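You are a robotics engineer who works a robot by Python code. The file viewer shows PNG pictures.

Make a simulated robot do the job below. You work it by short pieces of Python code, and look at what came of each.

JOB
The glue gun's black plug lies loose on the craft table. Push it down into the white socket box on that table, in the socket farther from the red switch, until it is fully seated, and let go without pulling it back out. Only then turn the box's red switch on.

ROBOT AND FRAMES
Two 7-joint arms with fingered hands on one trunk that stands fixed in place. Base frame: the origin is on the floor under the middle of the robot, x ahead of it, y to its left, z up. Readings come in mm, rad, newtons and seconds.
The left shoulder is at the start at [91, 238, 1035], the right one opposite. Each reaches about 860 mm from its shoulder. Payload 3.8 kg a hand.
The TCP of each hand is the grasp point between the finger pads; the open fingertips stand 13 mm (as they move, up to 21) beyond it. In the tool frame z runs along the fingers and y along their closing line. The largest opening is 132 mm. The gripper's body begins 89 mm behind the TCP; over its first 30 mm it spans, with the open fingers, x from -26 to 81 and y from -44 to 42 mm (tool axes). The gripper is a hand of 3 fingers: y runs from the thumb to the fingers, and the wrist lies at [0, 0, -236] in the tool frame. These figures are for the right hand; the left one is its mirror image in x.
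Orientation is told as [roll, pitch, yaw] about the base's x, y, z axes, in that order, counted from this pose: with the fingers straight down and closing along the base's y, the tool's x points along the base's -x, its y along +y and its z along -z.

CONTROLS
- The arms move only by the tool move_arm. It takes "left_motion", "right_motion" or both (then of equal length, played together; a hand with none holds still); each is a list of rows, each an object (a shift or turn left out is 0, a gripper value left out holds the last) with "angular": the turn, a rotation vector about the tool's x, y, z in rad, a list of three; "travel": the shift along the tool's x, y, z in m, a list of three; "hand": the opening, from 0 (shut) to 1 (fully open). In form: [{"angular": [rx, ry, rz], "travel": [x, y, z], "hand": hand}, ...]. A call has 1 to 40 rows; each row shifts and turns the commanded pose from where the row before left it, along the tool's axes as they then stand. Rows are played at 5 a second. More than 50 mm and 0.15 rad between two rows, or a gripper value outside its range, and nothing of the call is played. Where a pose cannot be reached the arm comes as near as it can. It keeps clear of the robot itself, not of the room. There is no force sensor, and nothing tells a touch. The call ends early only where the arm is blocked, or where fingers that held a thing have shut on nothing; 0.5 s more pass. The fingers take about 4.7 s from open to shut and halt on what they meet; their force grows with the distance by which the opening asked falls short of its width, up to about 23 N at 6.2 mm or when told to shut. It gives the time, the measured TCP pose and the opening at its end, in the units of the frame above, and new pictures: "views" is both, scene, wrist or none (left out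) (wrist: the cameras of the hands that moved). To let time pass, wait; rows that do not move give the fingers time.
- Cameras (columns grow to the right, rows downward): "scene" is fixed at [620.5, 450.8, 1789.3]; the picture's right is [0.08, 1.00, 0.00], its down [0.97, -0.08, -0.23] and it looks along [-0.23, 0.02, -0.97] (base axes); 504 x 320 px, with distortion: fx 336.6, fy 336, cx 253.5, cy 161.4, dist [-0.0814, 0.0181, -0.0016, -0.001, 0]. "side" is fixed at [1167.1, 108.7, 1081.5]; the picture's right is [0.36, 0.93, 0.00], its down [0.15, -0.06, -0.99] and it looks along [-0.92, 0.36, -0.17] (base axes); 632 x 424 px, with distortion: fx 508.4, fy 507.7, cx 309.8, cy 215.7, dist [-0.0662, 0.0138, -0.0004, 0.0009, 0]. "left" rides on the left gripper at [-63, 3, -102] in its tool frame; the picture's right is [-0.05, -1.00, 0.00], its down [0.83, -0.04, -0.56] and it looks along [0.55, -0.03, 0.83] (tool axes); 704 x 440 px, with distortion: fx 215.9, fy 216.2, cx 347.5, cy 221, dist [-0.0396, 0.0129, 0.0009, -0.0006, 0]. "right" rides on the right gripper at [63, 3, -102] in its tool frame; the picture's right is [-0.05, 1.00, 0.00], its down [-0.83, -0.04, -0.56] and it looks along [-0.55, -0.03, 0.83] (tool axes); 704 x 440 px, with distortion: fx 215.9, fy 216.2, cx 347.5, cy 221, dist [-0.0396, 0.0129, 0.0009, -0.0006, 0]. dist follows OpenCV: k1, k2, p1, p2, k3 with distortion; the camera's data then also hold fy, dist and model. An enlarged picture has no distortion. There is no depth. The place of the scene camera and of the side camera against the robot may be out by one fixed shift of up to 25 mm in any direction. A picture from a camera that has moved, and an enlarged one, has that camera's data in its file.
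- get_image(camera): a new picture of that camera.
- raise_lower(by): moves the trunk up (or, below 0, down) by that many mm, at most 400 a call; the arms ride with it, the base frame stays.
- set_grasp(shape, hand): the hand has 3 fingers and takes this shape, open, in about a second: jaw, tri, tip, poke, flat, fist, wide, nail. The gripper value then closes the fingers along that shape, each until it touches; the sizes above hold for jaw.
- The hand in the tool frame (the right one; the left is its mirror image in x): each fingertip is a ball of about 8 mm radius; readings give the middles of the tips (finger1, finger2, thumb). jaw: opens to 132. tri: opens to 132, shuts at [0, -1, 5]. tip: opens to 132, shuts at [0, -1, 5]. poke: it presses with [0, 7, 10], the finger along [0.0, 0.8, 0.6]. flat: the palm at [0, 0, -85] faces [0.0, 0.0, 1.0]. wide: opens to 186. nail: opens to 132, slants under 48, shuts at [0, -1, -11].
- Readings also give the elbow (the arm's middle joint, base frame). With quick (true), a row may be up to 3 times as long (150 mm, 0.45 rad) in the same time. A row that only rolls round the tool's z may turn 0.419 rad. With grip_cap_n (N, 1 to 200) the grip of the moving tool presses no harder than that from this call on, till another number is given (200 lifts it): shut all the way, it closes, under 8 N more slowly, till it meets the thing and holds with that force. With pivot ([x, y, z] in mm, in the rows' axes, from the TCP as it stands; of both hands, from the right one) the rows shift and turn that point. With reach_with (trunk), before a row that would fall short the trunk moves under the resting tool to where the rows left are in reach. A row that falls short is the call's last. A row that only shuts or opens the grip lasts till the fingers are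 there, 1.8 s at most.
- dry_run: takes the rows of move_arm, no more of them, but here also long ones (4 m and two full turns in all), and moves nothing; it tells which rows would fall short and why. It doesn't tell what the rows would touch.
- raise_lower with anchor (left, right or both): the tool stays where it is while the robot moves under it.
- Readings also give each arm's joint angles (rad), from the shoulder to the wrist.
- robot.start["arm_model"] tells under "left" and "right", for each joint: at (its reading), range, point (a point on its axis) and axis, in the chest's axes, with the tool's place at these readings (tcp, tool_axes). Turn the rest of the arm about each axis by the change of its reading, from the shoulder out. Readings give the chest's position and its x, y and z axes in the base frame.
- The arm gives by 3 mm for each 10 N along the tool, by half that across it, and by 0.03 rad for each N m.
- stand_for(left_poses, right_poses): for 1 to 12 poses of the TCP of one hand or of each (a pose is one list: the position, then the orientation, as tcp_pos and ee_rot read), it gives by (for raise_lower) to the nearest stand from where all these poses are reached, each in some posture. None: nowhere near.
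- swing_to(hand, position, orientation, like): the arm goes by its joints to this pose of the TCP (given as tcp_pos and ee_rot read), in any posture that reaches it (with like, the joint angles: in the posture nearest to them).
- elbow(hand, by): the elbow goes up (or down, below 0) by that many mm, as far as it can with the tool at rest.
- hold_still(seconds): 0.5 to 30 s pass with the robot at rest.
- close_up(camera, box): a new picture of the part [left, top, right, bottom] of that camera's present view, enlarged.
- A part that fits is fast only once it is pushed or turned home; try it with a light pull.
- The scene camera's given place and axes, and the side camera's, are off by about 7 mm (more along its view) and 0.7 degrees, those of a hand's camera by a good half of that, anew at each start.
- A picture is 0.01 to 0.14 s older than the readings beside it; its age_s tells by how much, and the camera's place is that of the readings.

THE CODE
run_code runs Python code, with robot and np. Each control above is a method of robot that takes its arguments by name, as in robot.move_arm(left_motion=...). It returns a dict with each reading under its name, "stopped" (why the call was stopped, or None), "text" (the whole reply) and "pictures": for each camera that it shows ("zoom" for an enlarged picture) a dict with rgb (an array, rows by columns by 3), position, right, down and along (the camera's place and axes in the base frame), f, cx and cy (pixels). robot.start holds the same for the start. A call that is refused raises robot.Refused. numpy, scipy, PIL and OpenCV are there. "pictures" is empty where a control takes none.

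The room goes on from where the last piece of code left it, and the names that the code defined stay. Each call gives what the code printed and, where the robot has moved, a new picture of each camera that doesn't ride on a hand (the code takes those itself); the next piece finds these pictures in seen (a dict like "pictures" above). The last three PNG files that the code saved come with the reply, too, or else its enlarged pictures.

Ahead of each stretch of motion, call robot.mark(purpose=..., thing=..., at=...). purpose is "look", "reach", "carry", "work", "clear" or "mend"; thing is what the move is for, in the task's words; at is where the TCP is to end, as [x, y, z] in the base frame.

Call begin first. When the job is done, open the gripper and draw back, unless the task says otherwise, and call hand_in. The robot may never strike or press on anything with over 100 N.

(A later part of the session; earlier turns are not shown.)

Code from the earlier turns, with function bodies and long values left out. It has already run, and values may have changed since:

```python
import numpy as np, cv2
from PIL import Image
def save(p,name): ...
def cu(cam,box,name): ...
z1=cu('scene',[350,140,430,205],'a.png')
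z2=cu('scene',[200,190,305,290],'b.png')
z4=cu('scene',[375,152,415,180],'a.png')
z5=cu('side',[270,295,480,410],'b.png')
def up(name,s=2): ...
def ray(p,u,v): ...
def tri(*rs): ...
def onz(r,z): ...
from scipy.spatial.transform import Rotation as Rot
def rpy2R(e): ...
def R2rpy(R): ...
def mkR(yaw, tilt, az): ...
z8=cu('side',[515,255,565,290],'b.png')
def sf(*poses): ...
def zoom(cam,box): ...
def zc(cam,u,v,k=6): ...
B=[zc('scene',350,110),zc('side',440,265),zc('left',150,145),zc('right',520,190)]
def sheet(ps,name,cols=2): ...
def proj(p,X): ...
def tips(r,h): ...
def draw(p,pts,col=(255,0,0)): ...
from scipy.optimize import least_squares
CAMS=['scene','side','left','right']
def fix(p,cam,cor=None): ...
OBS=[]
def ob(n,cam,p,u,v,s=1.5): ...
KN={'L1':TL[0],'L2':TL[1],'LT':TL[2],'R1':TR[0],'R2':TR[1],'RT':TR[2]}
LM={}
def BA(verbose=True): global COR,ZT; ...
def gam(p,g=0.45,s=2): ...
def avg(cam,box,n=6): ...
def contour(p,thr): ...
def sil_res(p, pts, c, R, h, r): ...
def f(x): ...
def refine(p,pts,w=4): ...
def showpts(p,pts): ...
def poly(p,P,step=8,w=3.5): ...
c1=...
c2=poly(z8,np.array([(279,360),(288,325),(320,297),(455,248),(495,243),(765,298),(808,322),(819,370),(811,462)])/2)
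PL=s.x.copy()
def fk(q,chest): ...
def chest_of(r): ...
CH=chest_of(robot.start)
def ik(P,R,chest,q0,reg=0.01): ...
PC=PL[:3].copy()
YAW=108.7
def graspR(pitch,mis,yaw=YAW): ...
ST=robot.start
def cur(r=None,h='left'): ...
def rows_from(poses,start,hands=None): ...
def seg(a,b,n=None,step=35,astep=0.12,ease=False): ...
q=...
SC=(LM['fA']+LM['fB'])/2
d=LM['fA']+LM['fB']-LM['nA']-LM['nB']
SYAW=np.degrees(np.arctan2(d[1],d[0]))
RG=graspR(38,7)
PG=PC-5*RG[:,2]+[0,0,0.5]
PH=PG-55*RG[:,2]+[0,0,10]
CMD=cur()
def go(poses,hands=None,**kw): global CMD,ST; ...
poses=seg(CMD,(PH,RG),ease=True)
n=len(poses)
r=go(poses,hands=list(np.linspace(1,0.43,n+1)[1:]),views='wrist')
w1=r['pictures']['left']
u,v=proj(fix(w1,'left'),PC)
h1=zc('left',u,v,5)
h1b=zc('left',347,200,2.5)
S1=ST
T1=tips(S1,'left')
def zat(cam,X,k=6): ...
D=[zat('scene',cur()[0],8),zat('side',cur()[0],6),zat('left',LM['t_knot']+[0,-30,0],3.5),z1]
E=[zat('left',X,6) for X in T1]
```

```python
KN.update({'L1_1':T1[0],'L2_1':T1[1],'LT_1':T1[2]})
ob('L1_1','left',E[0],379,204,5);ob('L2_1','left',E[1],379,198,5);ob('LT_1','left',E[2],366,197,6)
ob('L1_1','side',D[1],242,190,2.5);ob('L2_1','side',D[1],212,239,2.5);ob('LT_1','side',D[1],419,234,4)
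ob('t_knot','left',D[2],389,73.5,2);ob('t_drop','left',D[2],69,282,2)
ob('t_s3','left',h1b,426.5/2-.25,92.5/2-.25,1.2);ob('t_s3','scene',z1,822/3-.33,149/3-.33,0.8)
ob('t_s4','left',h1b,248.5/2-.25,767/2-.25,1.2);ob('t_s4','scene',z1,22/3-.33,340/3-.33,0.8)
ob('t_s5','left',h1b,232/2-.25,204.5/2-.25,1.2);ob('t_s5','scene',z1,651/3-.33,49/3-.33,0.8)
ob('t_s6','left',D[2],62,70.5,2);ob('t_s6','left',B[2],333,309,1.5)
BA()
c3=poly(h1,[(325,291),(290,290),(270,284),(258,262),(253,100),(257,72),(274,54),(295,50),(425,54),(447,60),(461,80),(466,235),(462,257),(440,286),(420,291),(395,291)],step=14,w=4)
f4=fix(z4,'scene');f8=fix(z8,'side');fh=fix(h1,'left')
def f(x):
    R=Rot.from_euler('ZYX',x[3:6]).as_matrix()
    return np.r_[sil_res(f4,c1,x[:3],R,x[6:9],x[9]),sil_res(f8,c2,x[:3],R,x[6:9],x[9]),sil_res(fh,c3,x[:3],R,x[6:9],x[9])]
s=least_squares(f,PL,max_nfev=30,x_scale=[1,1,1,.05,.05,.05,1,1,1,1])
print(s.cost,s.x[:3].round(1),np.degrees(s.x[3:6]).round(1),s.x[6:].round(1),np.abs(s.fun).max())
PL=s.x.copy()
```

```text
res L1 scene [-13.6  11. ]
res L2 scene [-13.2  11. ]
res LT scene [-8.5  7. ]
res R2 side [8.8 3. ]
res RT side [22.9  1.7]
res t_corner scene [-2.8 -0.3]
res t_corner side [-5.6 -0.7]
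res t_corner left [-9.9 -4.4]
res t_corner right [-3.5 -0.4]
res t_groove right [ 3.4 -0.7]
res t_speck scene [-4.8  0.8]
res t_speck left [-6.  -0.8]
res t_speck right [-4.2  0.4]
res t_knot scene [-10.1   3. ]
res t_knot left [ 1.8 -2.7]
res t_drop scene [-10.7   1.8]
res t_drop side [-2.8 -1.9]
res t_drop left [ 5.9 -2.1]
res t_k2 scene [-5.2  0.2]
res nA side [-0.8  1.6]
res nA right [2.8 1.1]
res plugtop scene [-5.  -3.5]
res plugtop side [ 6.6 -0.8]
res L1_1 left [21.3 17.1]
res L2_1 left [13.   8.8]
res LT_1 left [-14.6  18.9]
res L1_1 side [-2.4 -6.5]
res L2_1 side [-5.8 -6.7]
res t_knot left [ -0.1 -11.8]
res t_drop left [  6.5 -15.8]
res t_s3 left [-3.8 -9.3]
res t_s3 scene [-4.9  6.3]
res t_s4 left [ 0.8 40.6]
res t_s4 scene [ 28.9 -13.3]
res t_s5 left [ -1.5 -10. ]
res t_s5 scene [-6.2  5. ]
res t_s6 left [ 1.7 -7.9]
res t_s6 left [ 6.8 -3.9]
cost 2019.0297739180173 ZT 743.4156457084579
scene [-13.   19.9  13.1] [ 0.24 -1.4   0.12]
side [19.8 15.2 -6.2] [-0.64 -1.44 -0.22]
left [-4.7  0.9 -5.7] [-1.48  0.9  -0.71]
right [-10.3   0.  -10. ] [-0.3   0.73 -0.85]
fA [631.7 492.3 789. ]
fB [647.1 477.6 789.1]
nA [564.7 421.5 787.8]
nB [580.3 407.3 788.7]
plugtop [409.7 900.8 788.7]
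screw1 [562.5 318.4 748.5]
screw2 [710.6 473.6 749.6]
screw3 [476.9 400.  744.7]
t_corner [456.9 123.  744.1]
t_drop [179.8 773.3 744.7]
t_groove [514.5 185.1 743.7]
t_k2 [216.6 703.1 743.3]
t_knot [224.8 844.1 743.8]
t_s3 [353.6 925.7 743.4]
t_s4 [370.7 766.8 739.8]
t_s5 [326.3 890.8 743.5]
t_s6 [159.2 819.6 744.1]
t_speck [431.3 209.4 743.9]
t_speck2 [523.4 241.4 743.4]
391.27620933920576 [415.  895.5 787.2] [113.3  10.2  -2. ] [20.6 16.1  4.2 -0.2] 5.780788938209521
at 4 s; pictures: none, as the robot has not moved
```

```python
OBS[:]=[o for o in OBS if not(o[0]=='t_s4' and o[1]=='scene')]
ob('t_s4','scene',z1,240/3-.33,245/3-.33,0.8)
COR={c:np.zeros(6) for c in CAMS}
BA()
f4=fix(z4,'scene');f8=fix(z8,'side');fh=fix(h1,'left')
s=least_squares(f,[421.4,886.5,782.6,np.radians(108.7),0,0,17.7,16.7,11.5,5.7],max_nfev=30,x_scale=[1,1,1,.05,.05,.05,1,1,1,1])
print(s.cost,s.x[:3].round(1),np.degrees(s.x[3:6]).round(1),s.x[6:].round(1),np.abs(s.fun).max())
PL=s.x.copy()
```

```text
res t_corner right [-2.3 -0.5]
cost 21.11599069799116 ZT 750.7557783198545
scene [-11.3  -5.5  -3.7] [ 0.55 -0.3   0.81]
side [ -1.3   0.3 -11.6] [-0.31 -0.11 -0.04]
left [-2.7  4.4  0.2] [-0.36  0.1  -0.47]
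right [-2.9 -0.6 -6.2] [ 0.07  0.3  -0.04]
fA [629.7 482.6 793.7]
fB [644.6 467.9 793.7]
nA [563.  415.1 793.2]
nB [578.1 400.4 793.7]
plugtop [418.4 889.6 794.3]
screw1 [559.  314.1 754.5]
screw2 [706.1 463.  754.5]
screw3 [476.6 395.4 753.1]
t_corner [453.4 127.3 750.8]
t_drop [188.6 772.9 750.8]
t_groove [510.3 185.3 750.8]
t_k2 [225.5 699.7 750.8]
t_knot [233.2 841.7 750.7]
t_s3 [358.6 918.8 750.8]
t_s4 [368.5 786.6 750.8]
t_s5 [332.  885.3 750.8]
t_s6 [168.3 819.2 750.7]
t_speck [429.8 213.  750.7]
t_speck2 [519.5 240.6 750.8]
3.4970866506433977 [418.3 890.9 782.9] [108.8   2.    0. ] [17.9 16.7 11.5  5.9] 0.6690146279577345
at 4 s; pictures: none, as the robot has not moved
```

```python
PC=PL[:3].copy()
RG=graspR(39,6.5);PG=PC-4.7*RG[:,2]+[0,0,2.0]
CMD=cur()
poses=seg(CMD,(PG,RG),n=7,ease=True)
t=robot.dry_run(left_motion=rows_from(poses,CMD))['text'];print(t, ik(PG,RG,CH,np.array(ST['left_joint angles']),reg=3))
if t.startswith('every'):
    robot.mark(purpose='reach',thing="glue gun's black plug",at=[float(x) for x in PG])
    r=go(poses,views='wrist');S2=ST
    RP=Rot.from_euler('z',YAW,degrees=True).as_matrix()
    print((tips(ST,'left')-PC)@RP)
    h2=zc('left',347,205,3.5);save(h2,'a.png')
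    s2=zat('side',PC+[0,0,15]);Image.fromarray(draw(fix(s2,'side'),tips(ST,'left'))).save('b.png')
```

```text
every row is in reach
left fingertips at the last pose, as now bent (base frame): [[381.0, 889.0, 789.0], [387.0, 871.0, 774.0], [453.0, 898.0, 789.0]] (array([ 1.28780994,  1.52502281, -1.15145332,  0.51976833, -1.85423164,
        1.05871227, -0.17562164]), np.float64(0.09548425614375505))
stopped None tcp [418.1 886.  788.3] err [-0.6 -2.  -0.3] [-0.08 -0.24 -0.  ] w 56.6 [[-12.7, 36.2, 4.3], [12.0, 36.1, 5.1], [0.1, -38.2, 4.0]] q [1.272, 1.552, -1.155, 0.571, -1.848, 1.058, -0.145] chest [48.4, 0.6, 1040.8] t 5.7
[[ 10.53521056  37.21476645   6.68077578]
 [ -8.21032195  36.9682843   -9.42153018]
 [ -4.90568924 -36.67649183   5.70580772]]
at 6 s; pictures: scene, side, a.png, b.png
```

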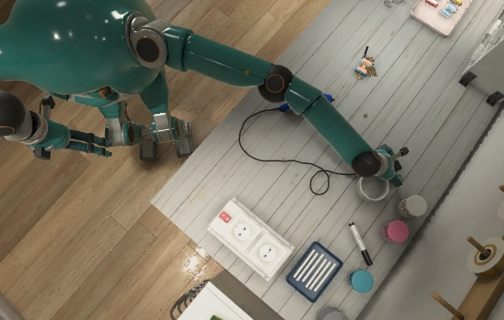

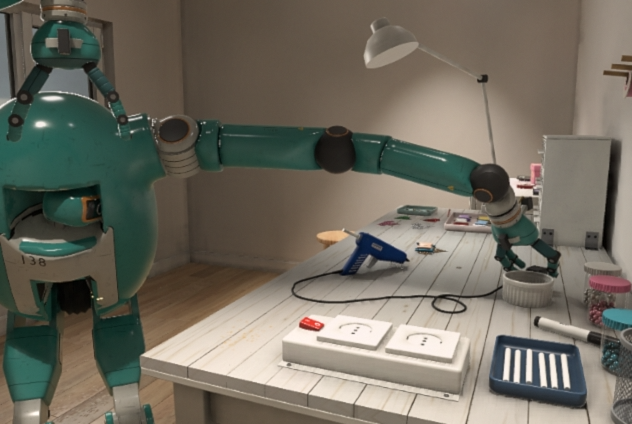

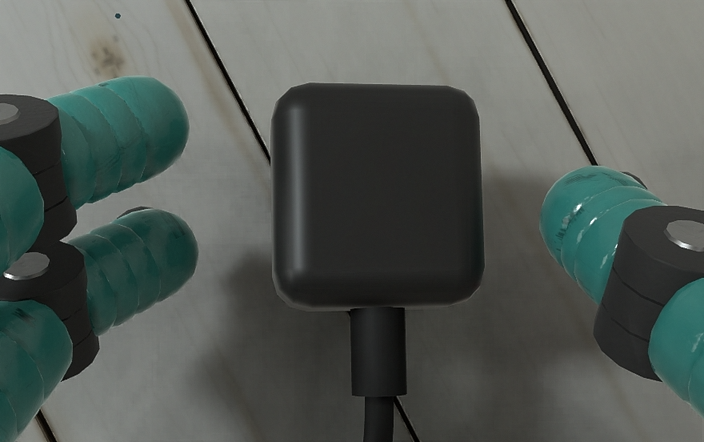

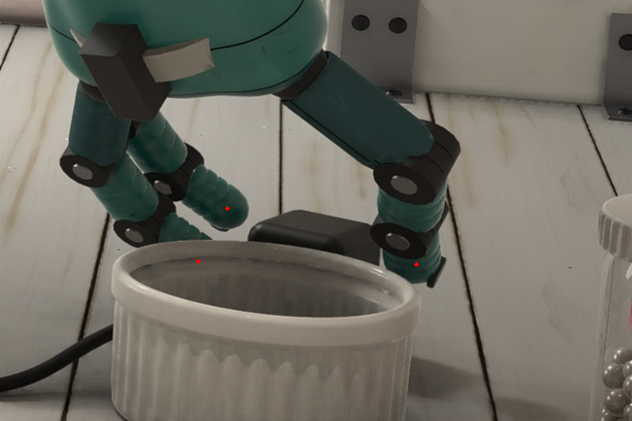

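```python
p,R=cur();CMD=(p,R)
P=p+RP@np.array([1.0,-1.3,0.6])
r=go([(P,RG),(P,RG),(P,RG)],hands=[0.38,0,0],views='wrist');S3=ST
print((tips(ST,'left')-PC)@RP)
h3=zc('left',347,205,3.5);save(h3,'a.png')
s3=zat('side',PC+[0,0,15]);Image.fromarray(draw(fix(s3,'side'),tips(ST,'left'))).save('b.png')
```

```text
stopped None tcp [419.7 886.2 787.6] err [ 0.7 -1.2 -1.3] [-0.02  0.3  -0.12] w 31.5 [[-12.4, 22.7, 4.7], [12.4, 22.0, 5.0], [0.1, -22.9, 2.9]] q [1.292, 1.527, -1.155, 0.525, -1.855, 1.063, -0.175] chest [48.3, 0.5, 1040.8] t 7.5
[[  9.30541406  22.13089064   6.96617831]
 [ -9.81039298  21.52084272  -8.83995222]
 [ -4.87478543 -22.92941457   4.2567804 ]]
at 8 s; pictures: scene, side, a.png, b.png
```

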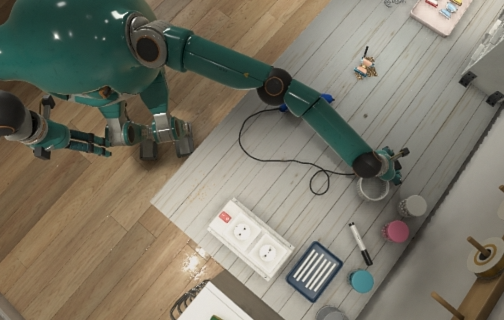

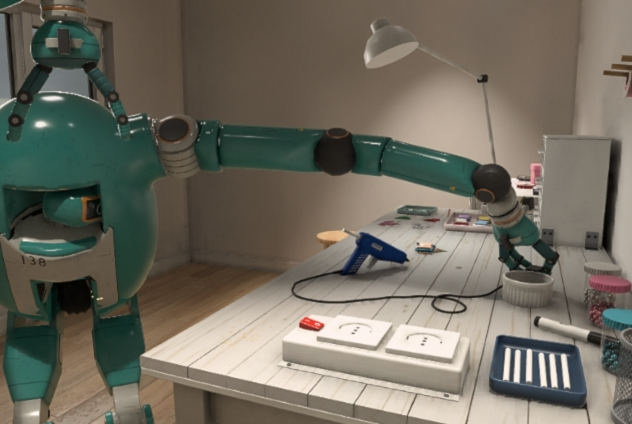

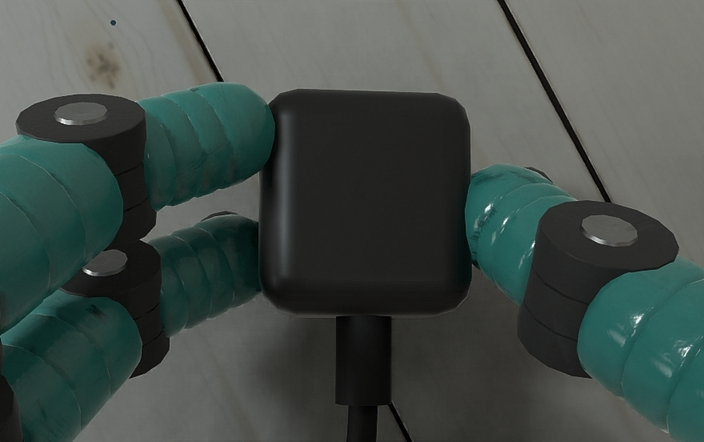

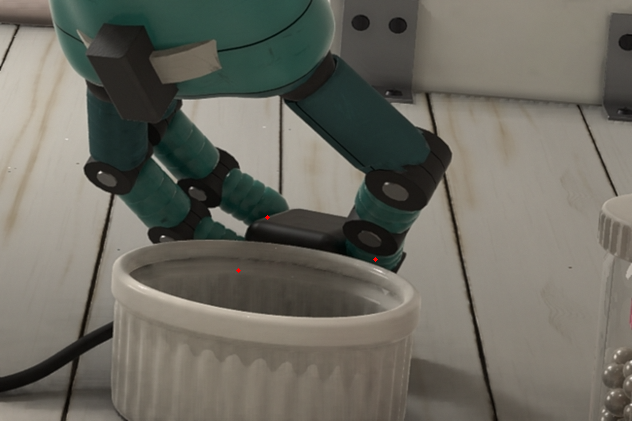

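```python
from scipy.interpolate import CubicSpline
p,R=cur();CMD=(p,R)
PINH=R.T@(PC-p);RINH=R.T@RP   # plug in hand
P1=p+[-15,-45,100]
robot.mark(purpose='carry',thing="glue gun's black plug",at=[float(x) for x in P1])
pts=[p+d for d in ([0,0,6],[-2,-1,17],[-5,-3,33],[-9,-8,52],[-12,-17,71],[-14,-30,88],[-15,-45,100])]
r=go([(q,RG) for q in pts],views='wrist');S4=ST
def plug_now():
    p,R=cur();return p+R@PINH,R@RINH
h4=zc('left',347,205,3.5);save(h4,'a.png')
s4=zat('side',plug_now()[0]+[0,0,-5],9);Image.fromarray(gam(s4,0.7,2)).save('b.png')
```

```text
stopped None tcp [402.4 842.5 887.2] err [-2.3  1.3 -0.4] [ 0.18 -0.11  0.09] w 31.4 [[-12.4, 22.7, 4.7], [12.4, 22.0, 5.0], [0.1, -22.9, 2.9]] q [1.319, 1.857, -1.112, 1.045, -1.878, 1.274, 0.017] chest [48.4, 0.6, 1040.8] t 9.5
at 10 s; pictures: scene, side, a.png, b.png
```

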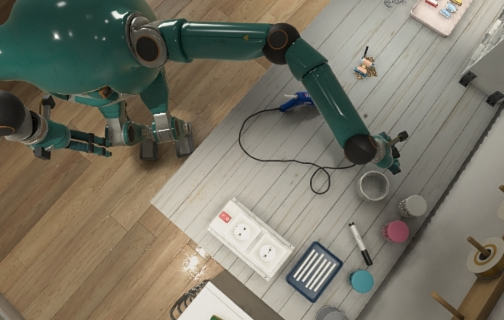

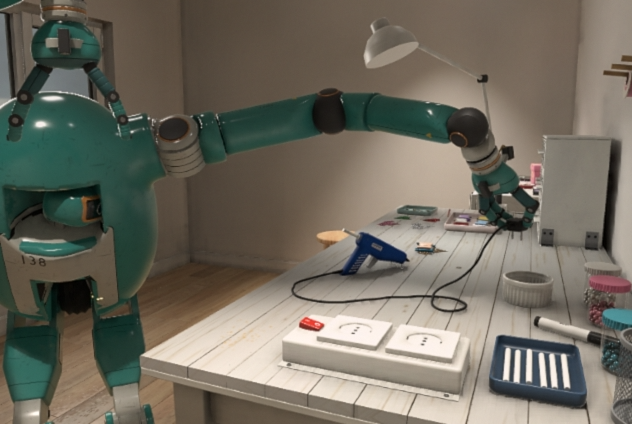

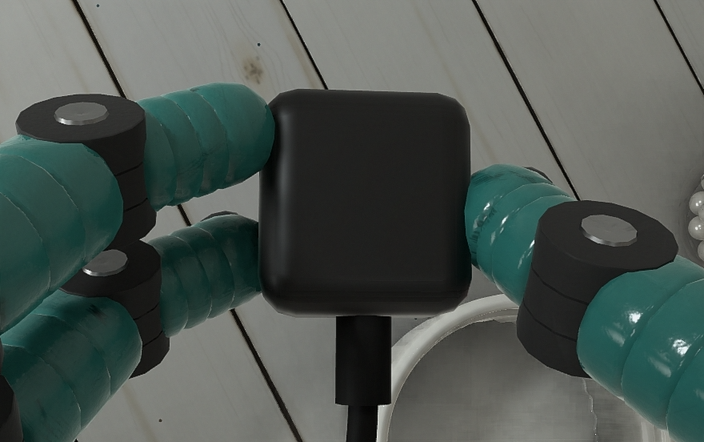

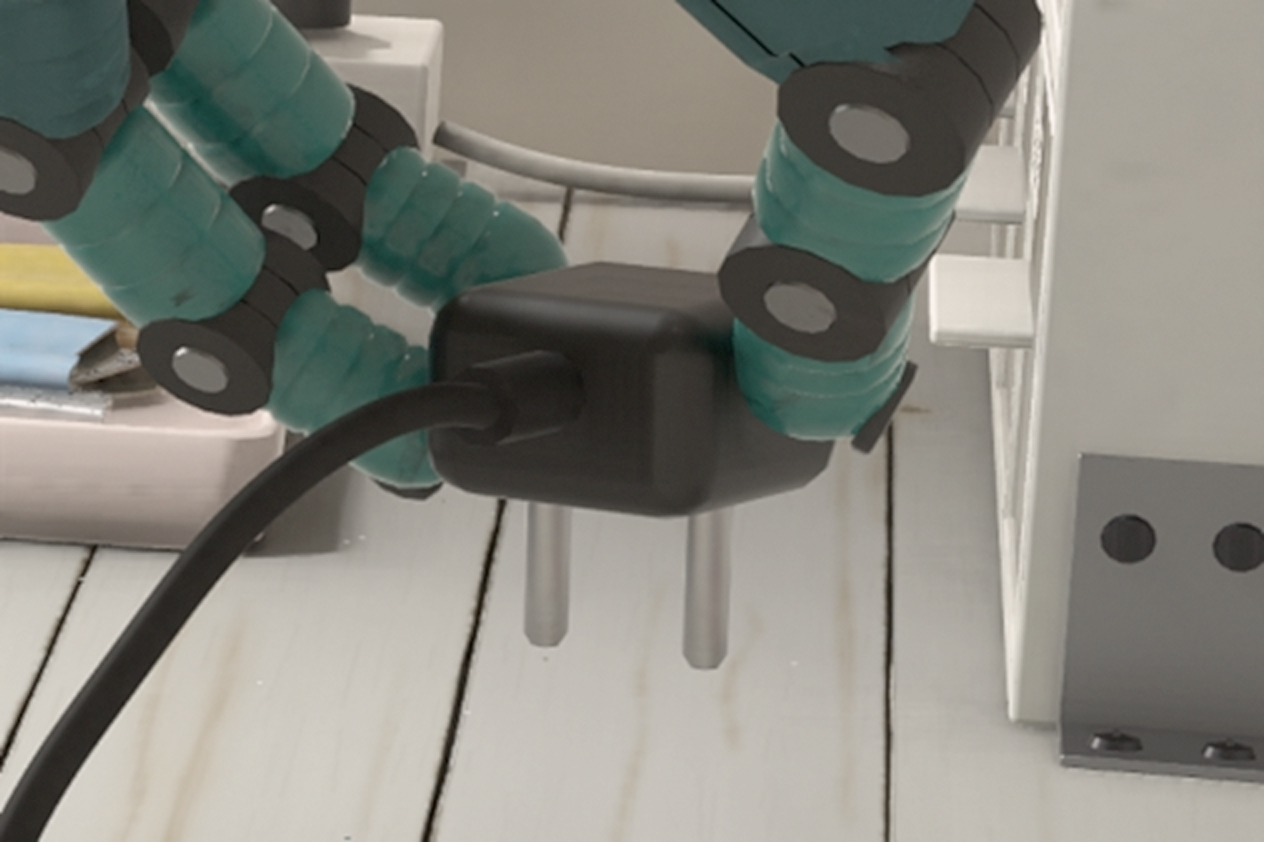

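```python
h4b=zat('left',LM['t_knot']+[0,-30,0],4)
SC=(LM['fA']+LM['fB'])/2
RS=Rot.from_euler('z',45.4,degrees=True).as_matrix()
def hand_for(pc,Rp):
    R=Rp@RINH.T;return pc-R@PINH,R
hov=SC+RS@np.array([-32,12,31+28])
P2,R2=hand_for(hov,RS)
p,R=cur();CMD=(p,R)
way=np.array([p,[440,700,900],[520,550,888],P2])
sarc=np.r_[0,np.cumsum(np.linalg.norm(np.diff(way,axis=0),axis=1))];sp=CubicSpline(sarc/sarc[-1],way,bc_type='natural')
rv=Rot.from_matrix(R.T@R2).as_rotvec()
ts=np.arange(1,21)/20;ts=0.3*ts+0.7*(3*ts**2-2*ts**3)
poses=[(sp(t),R@Rot.from_rotvec(t*rv).as_matrix()) for t in ts]
PF,RF=hand_for(SC+[0,0,11.5],RS)
t=robot.dry_run(left_motion=rows_from(poses+seg(poses[-1],(PF,RF),step=15),CMD))['text'];print(t)
if t.startswith('every'):
    robot.mark(purpose='carry',thing="glue gun's black plug",at=[float(x) for x in P2])
    r=go(poses,views='wrist');S5=ST;w5=r['pictures']['left']
    h5=zc('left',355,175,2.6);Image.fromarray(cv2.resize(draw(fix(h5,'left'),[LM['fA'],LM['fB']]),None,fx=2,fy=2,interpolation=cv2.INTER_CUBIC)).save('a.png')
    s5=zat('side',(plug_now()[0]+SC)/2,5.5);Image.fromarray(gam(s5,0.7,2)).save('b.png')
    save(w5,'c.png')
```

```text
every row is in reach
left fingertips at the last pose, as now bent (base frame): [[630.0, 497.0, 814.0], [617.0, 483.0, 799.0], [652.0, 455.0, 812.0]]
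stopped None tcp [602.9 457.4 859.6] err [ 0.4 -0.1  2.3] [ 0.09  0.09 -0.25] w 31.4 [[-12.4, 22.7, 4.7], [12.4, 22.0, 5.0], [0.1, -22.9, 2.9]] q [1.525, 1.637, -1.033, 1.892, -2.161, 1.292, -0.028] chest [48.1, 0.6, 1041.4] t 14.0
at 14 s; pictures: scene, side, a.png, b.png, c.png
```

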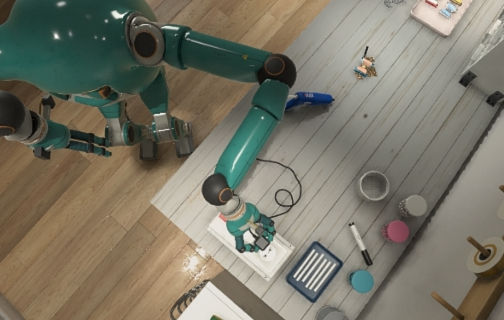

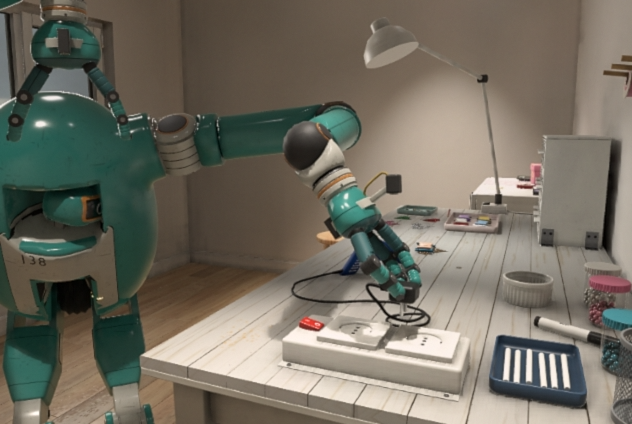

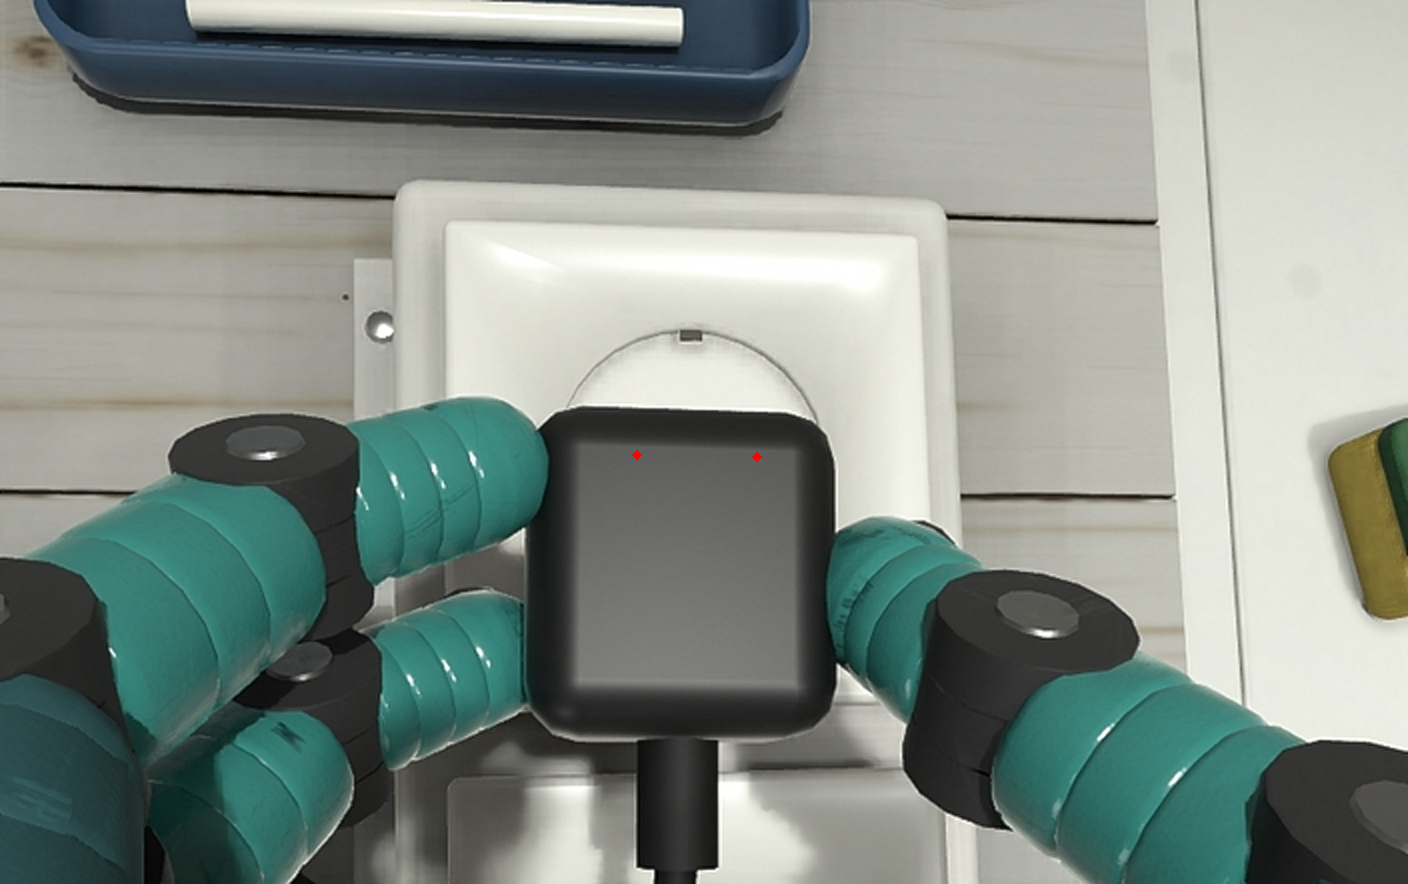

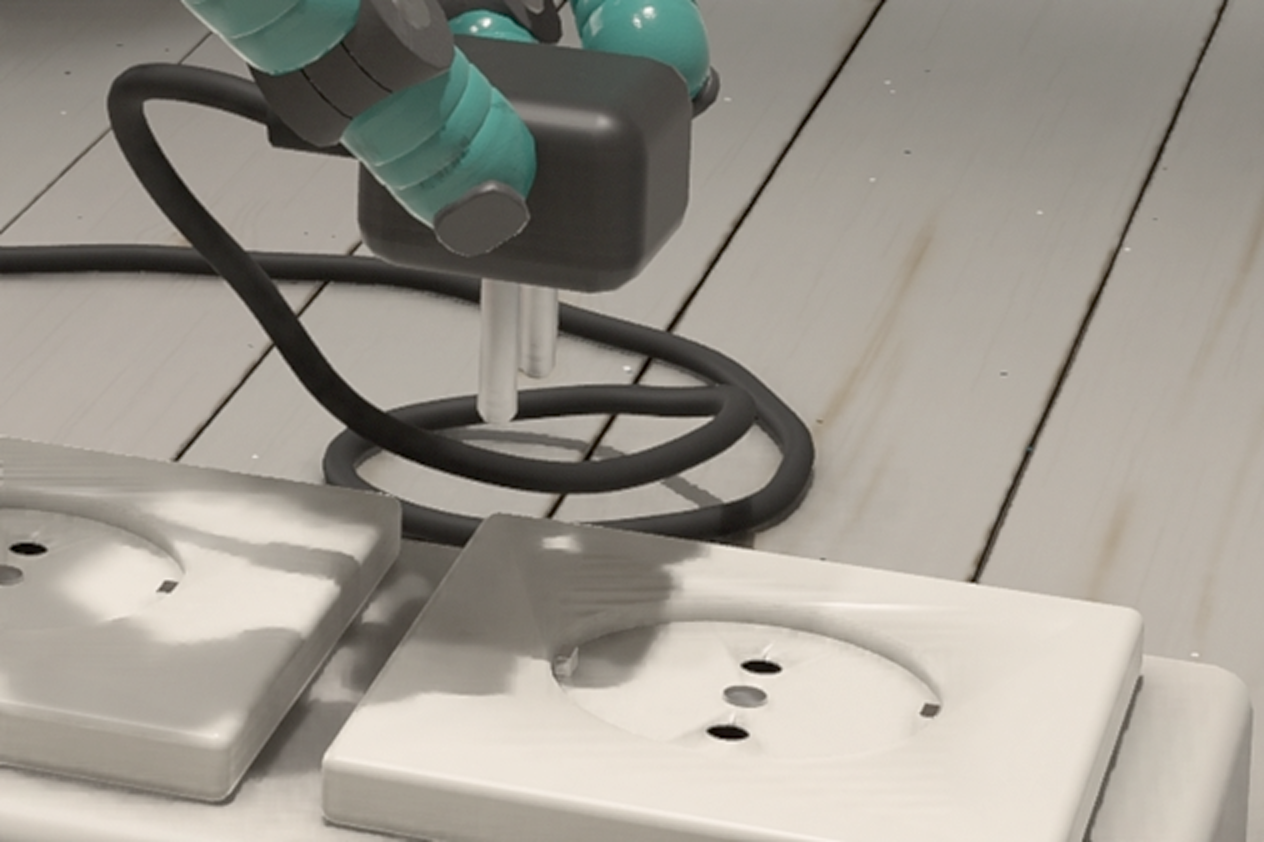

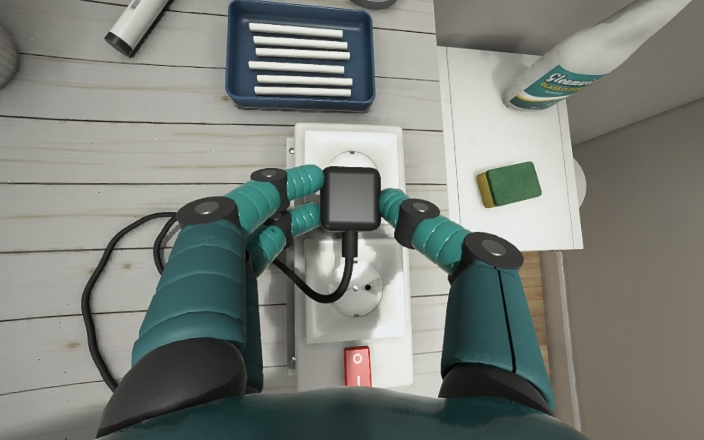

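```python
r5=zat('right',(plug_now()[0]+SC)/2,14);Image.fromarray(gam(r5,0.8,2)).save('a.png')
h5p=zc('left',347,205,3.5);h5n=zc('left',335,330,3.5);h5f=zc('left',345,150,5)
sheet([h5p,h5n,h5f,h4b],'b.png')
c5=zat('scene',SC+[-10,-10,0],8);Image.fromarray(gam(c5,0.9,2)).save('c.png')
```

```text
at 14 s; pictures: a.png, b.png, c.png
```

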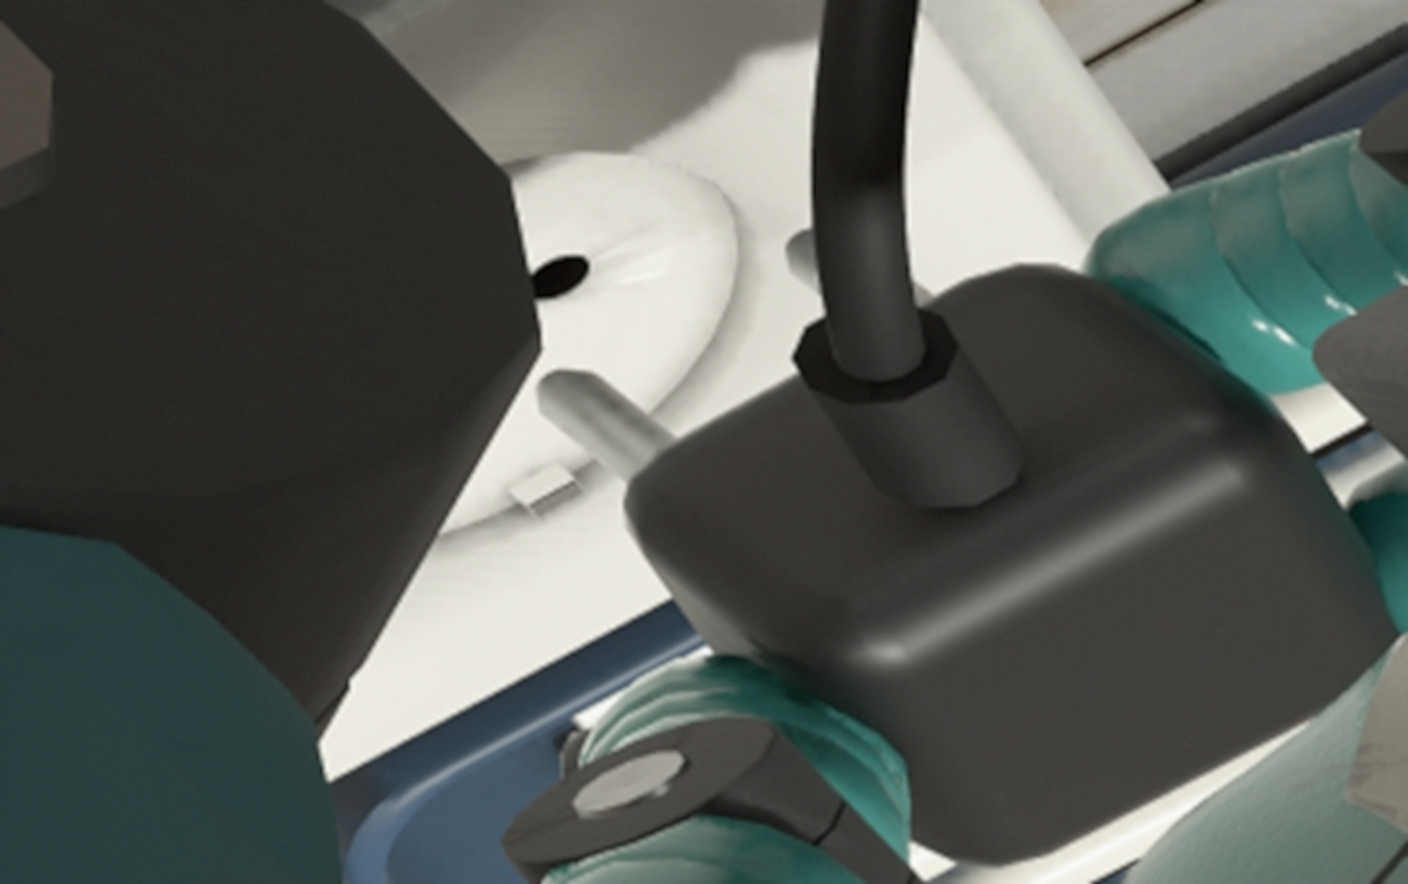

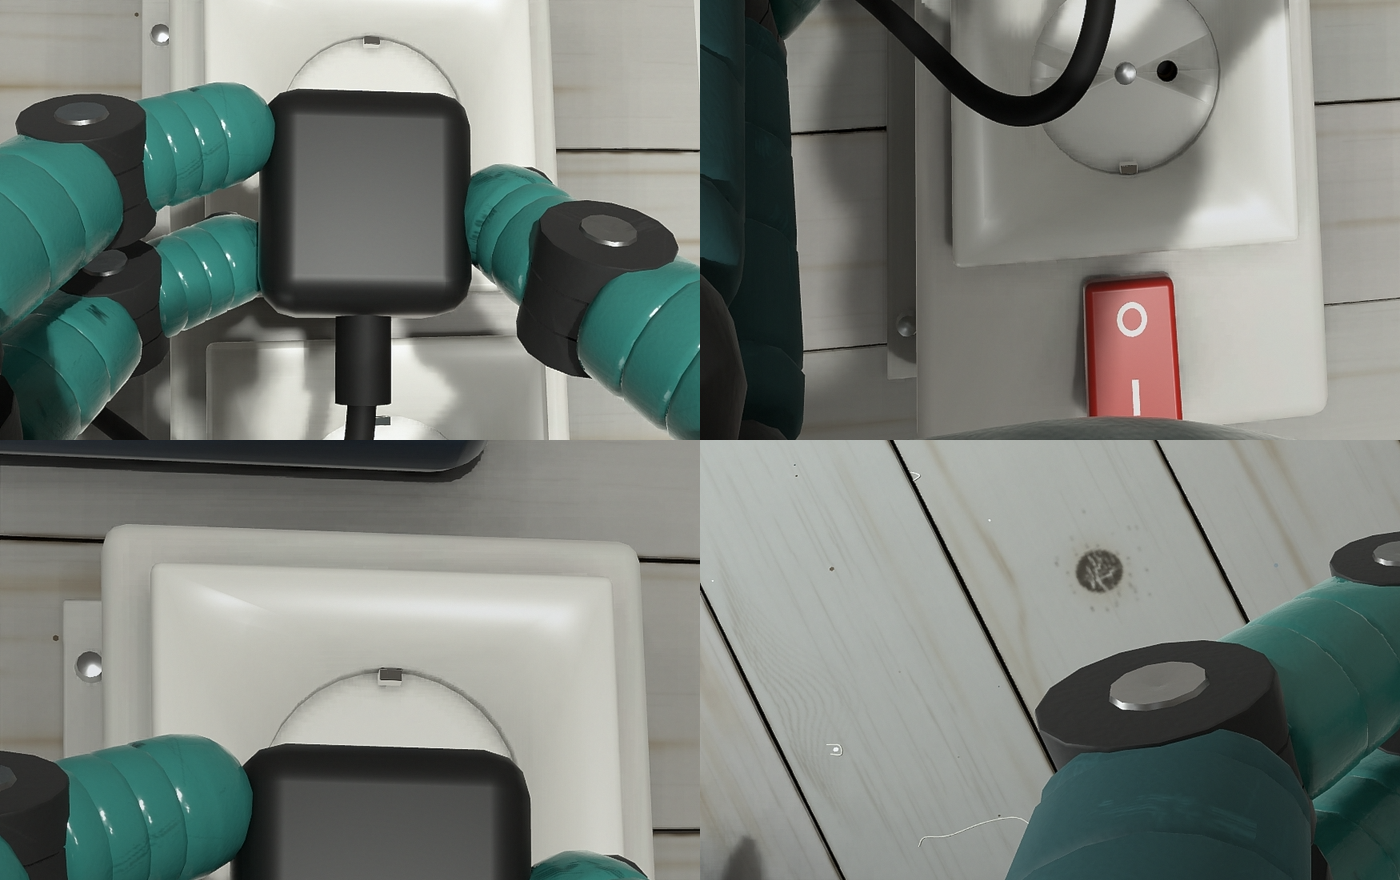

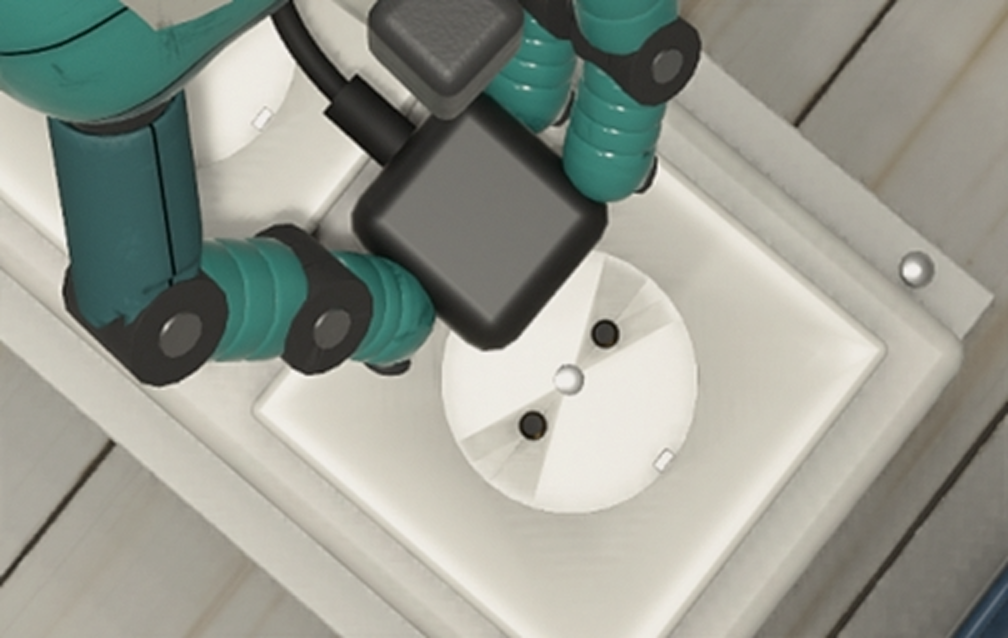

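```python
H=lambda *a:(np.array(a,float)/2-.25)
ob('fA','right',r5,*H(557,277),1.0)
ob('fA','side',s5,*H(761,666),.5);ob('fB','side',s5,*H(727.5,732),.5)
ob('fA','scene',c5,*H(604.5,333),.5);ob('fB','scene',c5,*H(533,425),.5)
ob('screw4','scene',c5,*H(917,269),.7);ob('screw4','left',h5f,90,225,2)
ob('screw3','left',h5n,206,325,2);ob('nB','left',h5n,467.5,71,1.5)
ob('O','left',h5n,432,319,1.5);ob('O','scene',z2,173,91,.7);ob('O','side',z5,*H(283,244),.7)
ob('I','scene',z2,160,80.5,.7);ob('I','side',z5,*H(223,222),.7)
ob('clip','left',h5f,390.5,234,3);ob('clip','scene',c5,*H(665,461),1);ob('clip','side',s5,*H(930,710),1);ob('clip','right',r5,*H(555,497),3)
ob('t_knot','left',h4b,399.5,131,2);ob('t_drop','left',h4b,136,309,2);ob('t_s6','left',h4b,132,129,2)
ob('t_s3','left',h4,259,44,2);ob('t_s3','left',h2,118,16,3)
BA()
k_sc=np.r_[poly(c5,H((385,166),(357,203),(352,225),(360,246),(466,341),(487,350),(510,344),(603,233),(608,215)),w=3)]
k_si=np.r_[poly(s5,H((359,170),(358,225),(366,247)),w=3),poly(s5,H((565,289),(600,291),(628,283),(682,222),(689,200),(691,120)),w=3),poly(s5,H((470,39),(525,42)),w=3),poly(s5,H((595,52),(650,58),(680,72)),w=3)]
k_r=np.r_[poly(r5,H((790,375),(660,450),(632,478),(625,505),(634,540),(665,590)),step=14),poly(r5,H((940,298),(970,278),(1020,263),(1060,266)),step=14),poly(r5,H((955,858),(1000,866),(1045,856),(1300,722)),step=14)]
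k_l=np.r_[poly(h5p,[(274,98),(290,89),(440,92),(460,100),(470,120),(470,165)],step=14),poly(h5p,[(470,275),(468,296),(455,311),(440,316),(398,316)],step=14),poly(h5p,[(330,315),(290,313),(270,305)],step=14)]
def ptray(p,uv,X):
    o,d=ray(p,*uv);e1=np.cross(d,p['down']);e1/=np.linalg.norm(e1);return np.array([(X-o)@e1,(X-o)@np.cross(d,e1)])
V=[(fix(c5,'scene'),k_sc),(fix(s5,'side'),k_si),(fix(r5,'right'),k_r),(fix(h5p,'left'),k_l)]
def f(x):
    R=Rot.from_euler('ZYX',x[3:6]).as_matrix();c=x[:3]
    out=[sil_res(p,k,c,R,x[6:9],x[9]) for p,k in V]
    A_=c+R@[0,10.45,-x[10]];B_=c+R@[0,-10.45,-x[10]]
    out+=[2*ptray(V[1][0],H(537.5,361),A_),2*ptray(V[1][0],H(497,406),B_),ptray(V[2][0],H(568,396),B_),ptray(V[2][0],H(815,255),A_)]
    return np.concatenate(out)
s=least_squares(f,[*plug_now()[0],np.radians(45.4),0,0,17.7,16.7,11.5,5.7,29],max_nfev=30,x_scale=[1,1,1,.05,.05,.05,1,1,1,1,1])
print(s.cost,s.x[:3].round(2),np.degrees(s.x[3:6]).round(2),s.x[6:].round(2),np.abs(s.fun).max(),s.fun[-8:].round(2));print(plug_now()[0])
X5=s.x.copy()
```

```text
res RT side [-5.7 -2.3]
res t_s3 left [-0.5  2.1]
res t_s6 left [1.2 3. ]
res t_knot left [-1.2 -3. ]
res t_s6 left [-2.  -3.6]
cost 39.16687415151171 ZT 750.9678266021281
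scene [-12.5  -6.8  -5.2] [ 0.54 -0.22  0.91]
side [ -3.3  -1.1 -12.5] [-0.26  0.02  0.  ]
left [-2.4  4.3  0.9] [-0.36 -0.01 -0.4 ]
right [-2.9 -1.1 -6.3] [0.15 0.33 0.04]
I [518.4 355.7 797.1]
O [528.9 367.  793.8]
clip [651.6 490.4 795.9]
fA [628.7 482.1 793.6]
fB [643.5 467.4 793.5]
nA [562.1 414.9 793.3]
nB [576.6 400.2 793.4]
plugtop [418.6 889.2 794.3]
screw1 [557.7 313.9 754.4]
screw2 [705.  462.5 754.3]
screw3 [475.4 395.2 754. ]
screw4 [623.2 544.3 752. ]
t_corner [452.3 127.7 750.9]
t_drop [189.3 773.  751. ]
t_groove [509.1 185.4 750.9]
t_k2 [225.9 699.7 751. ]
t_knot [233.9 841.5 751. ]
t_s3 [359.  918.1 751. ]
t_s4 [368.5 786.7 750.9]
t_s5 [332.2 885.2 751. ]
t_s6 [169.2 819.1 751. ]
t_speck [428.9 213.4 751. ]
t_speck2 [518.4 240.8 751. ]
3.750839606053952 [606.02 460.33 854.01] [43.72 -0.53 -2.69] [17.77 17.04 12.16  6.54 28.43] 1.150579608851635 [-0.23  0.02  0.36 -0.5   0.27 -1.1  -1.15  0.46]
[606.47597543 460.79762137 854.94006917]
at 14 s; pictures: none, as the robot has not moved
```

```python
def pinres(p,pts,c,R,y,L,rp):
    a=c+R@[0,y,-10];b=c+R@[0,y,-L];out=[]
    for uv in pts:
        A_=ptray(p,uv,a);B_=ptray(p,uv,b);ab=B_-A_;t=np.clip(-A_@ab/(ab@ab),0,1);out.append(np.linalg.norm(A_+t*ab)-rp)
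    return np.array(out)
def pe(p,*lines,w=2.5): return np.concatenate([poly(p,H(*l),step=5,w=w) for l in lines])
pA4=pe(s4,[(528,515),(525,625)],[(571,515),(568,625)]);pB4=pe(s4,[(688,525),(683,650)],[(731,520),(727,650)])
pA5=pe(s5,[(558,305),(556,358)]);pB5=pe(s5,[(481,288),(477,405)],[(518,380),(517,408)])
pBr=pe(r5,[(552,420),(625,480)],[(598,377),(668,433)],w=4)
k_4=np.r_[poly(s4,H((445,305),(465,289),(595,262),(640,264),(715,271)),w=3),poly(s4,H((447,485),(470,494),(520,501)),w=3),poly(s4,H((580,507),(665,518),(685,515)),w=3),poly(s4,H((738,504),(805,486),(828,468),(833,445)),w=3)]
F4=fix(s4,'side');p4,R4=cur(S4);p5,R5=cur(S5)
def f(x,det=False):
    R=Rot.from_euler('ZYX',x[3:6]).as_matrix();c=x[:3]
    off=x[12:24].reshape(4,3)
    out=[sil_res(p,k,c+o,R,x[6:9],x[9]) for (p,k),o in zip(V,off)]
    A_=c+R@[0,10.45,-x[10]];B_=c+R@[0,-10.45,-x[10]]
    out+=[ptray(V[1][0],H(537.5,359),A_+off[1]),ptray(V[1][0],H(497,404),B_+off[1]),.5*ptray(V[2][0],H(568,396),B_+off[2]),.5*ptray(V[2][0],H(815,255),A_+off[2])]
    out+=[pinres(V[1][0],pA5,c+off[1],R,10.45,x[10],x[11]),pinres(V[1][0],pB5,c+off[1],R,-10.45,x[10],x[11]),pinres(V[2][0],pBr,c+off[2],R,-10.45,x[10],x[11])]
    Rr=R4@R5.T@R;cc=p4+R4@R5.T@(c-p5)+x[24:27]
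    out+=[sil_res(F4,k_4,cc,Rr,x[6:9],x[9]),pinres(F4,pA4,cc,Rr,10.45,x[10],x[11]),pinres(F4,pB4,cc,Rr,-10.45,x[10],x[11])]
    out+=[0.3*x[12:24],0.1*x[24:27]]
    if det: print([round(float(np.sqrt((o**2).mean())),2) for o in out])
    return np.concatenate(out)
s=least_squares(f,np.r_[X5,2.3,np.zeros(15)],max_nfev=20,x_scale=[1,1,1,.05,.05,.05]+[1]*21)
print(s.cost,s.x[:3].round(2),np.degrees(s.x[3:6]).round(2),s.x[6:].round(2));f(s.x,True)
X5b=s.x.copy()
```

```text
14.442999835678146 [605.67 461.37 853.32] [42.04 -0.59 -1.45] [ 1.768e+01  1.730e+01  1.206e+01  6.220e+00  2.853e+01  2.240e+00
  4.500e-01 -7.900e-01 -2.000e-02 -1.560e+00  8.000e-02  1.000e-02
  3.600e-01 -6.200e-01  5.900e-01  9.000e-02 -5.900e-01 -3.200e-01
 -1.283e+01  1.302e+01 -2.400e+00]
[0.27, 0.18, 0.25, 0.23, 0.37, 0.41, 0.11, 0.76, 0.55, 0.26, 0.19, 0.09, 0.6, 0.51, 0.19, 1.06]
at 14 s; pictures: none, as the robot has not moved
```

```python
def crop(p,ptsl,s=3):
    pts=np.concatenate(ptsl);c=(pts.min(0)+pts.max(0))/2;s=min(s,400/np.ptp(pts[:,1]))
    M=np.array([[s,0,350-s*c[0]],[0,s,220-s*c[1]]])
    a=cv2.warpAffine(gam(p,0.7,1),M,(700,440),flags=cv2.INTER_CUBIC)
    for q in pts:
        u,v=M@[*q,1];cv2.circle(a,(int(round(u)),int(round(v))),1,(255,0,0),-1)
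    return a
sheet([crop(c5,[k_sc]),crop(s5,[k_si,pA5,pB5]),crop(r5,[k_r,pBr]),crop(h5p,[k_l]),crop(s4,[k_4,pA4,pB4])],'a.png')
```

```text
at 14 s; pictures: a.png
```

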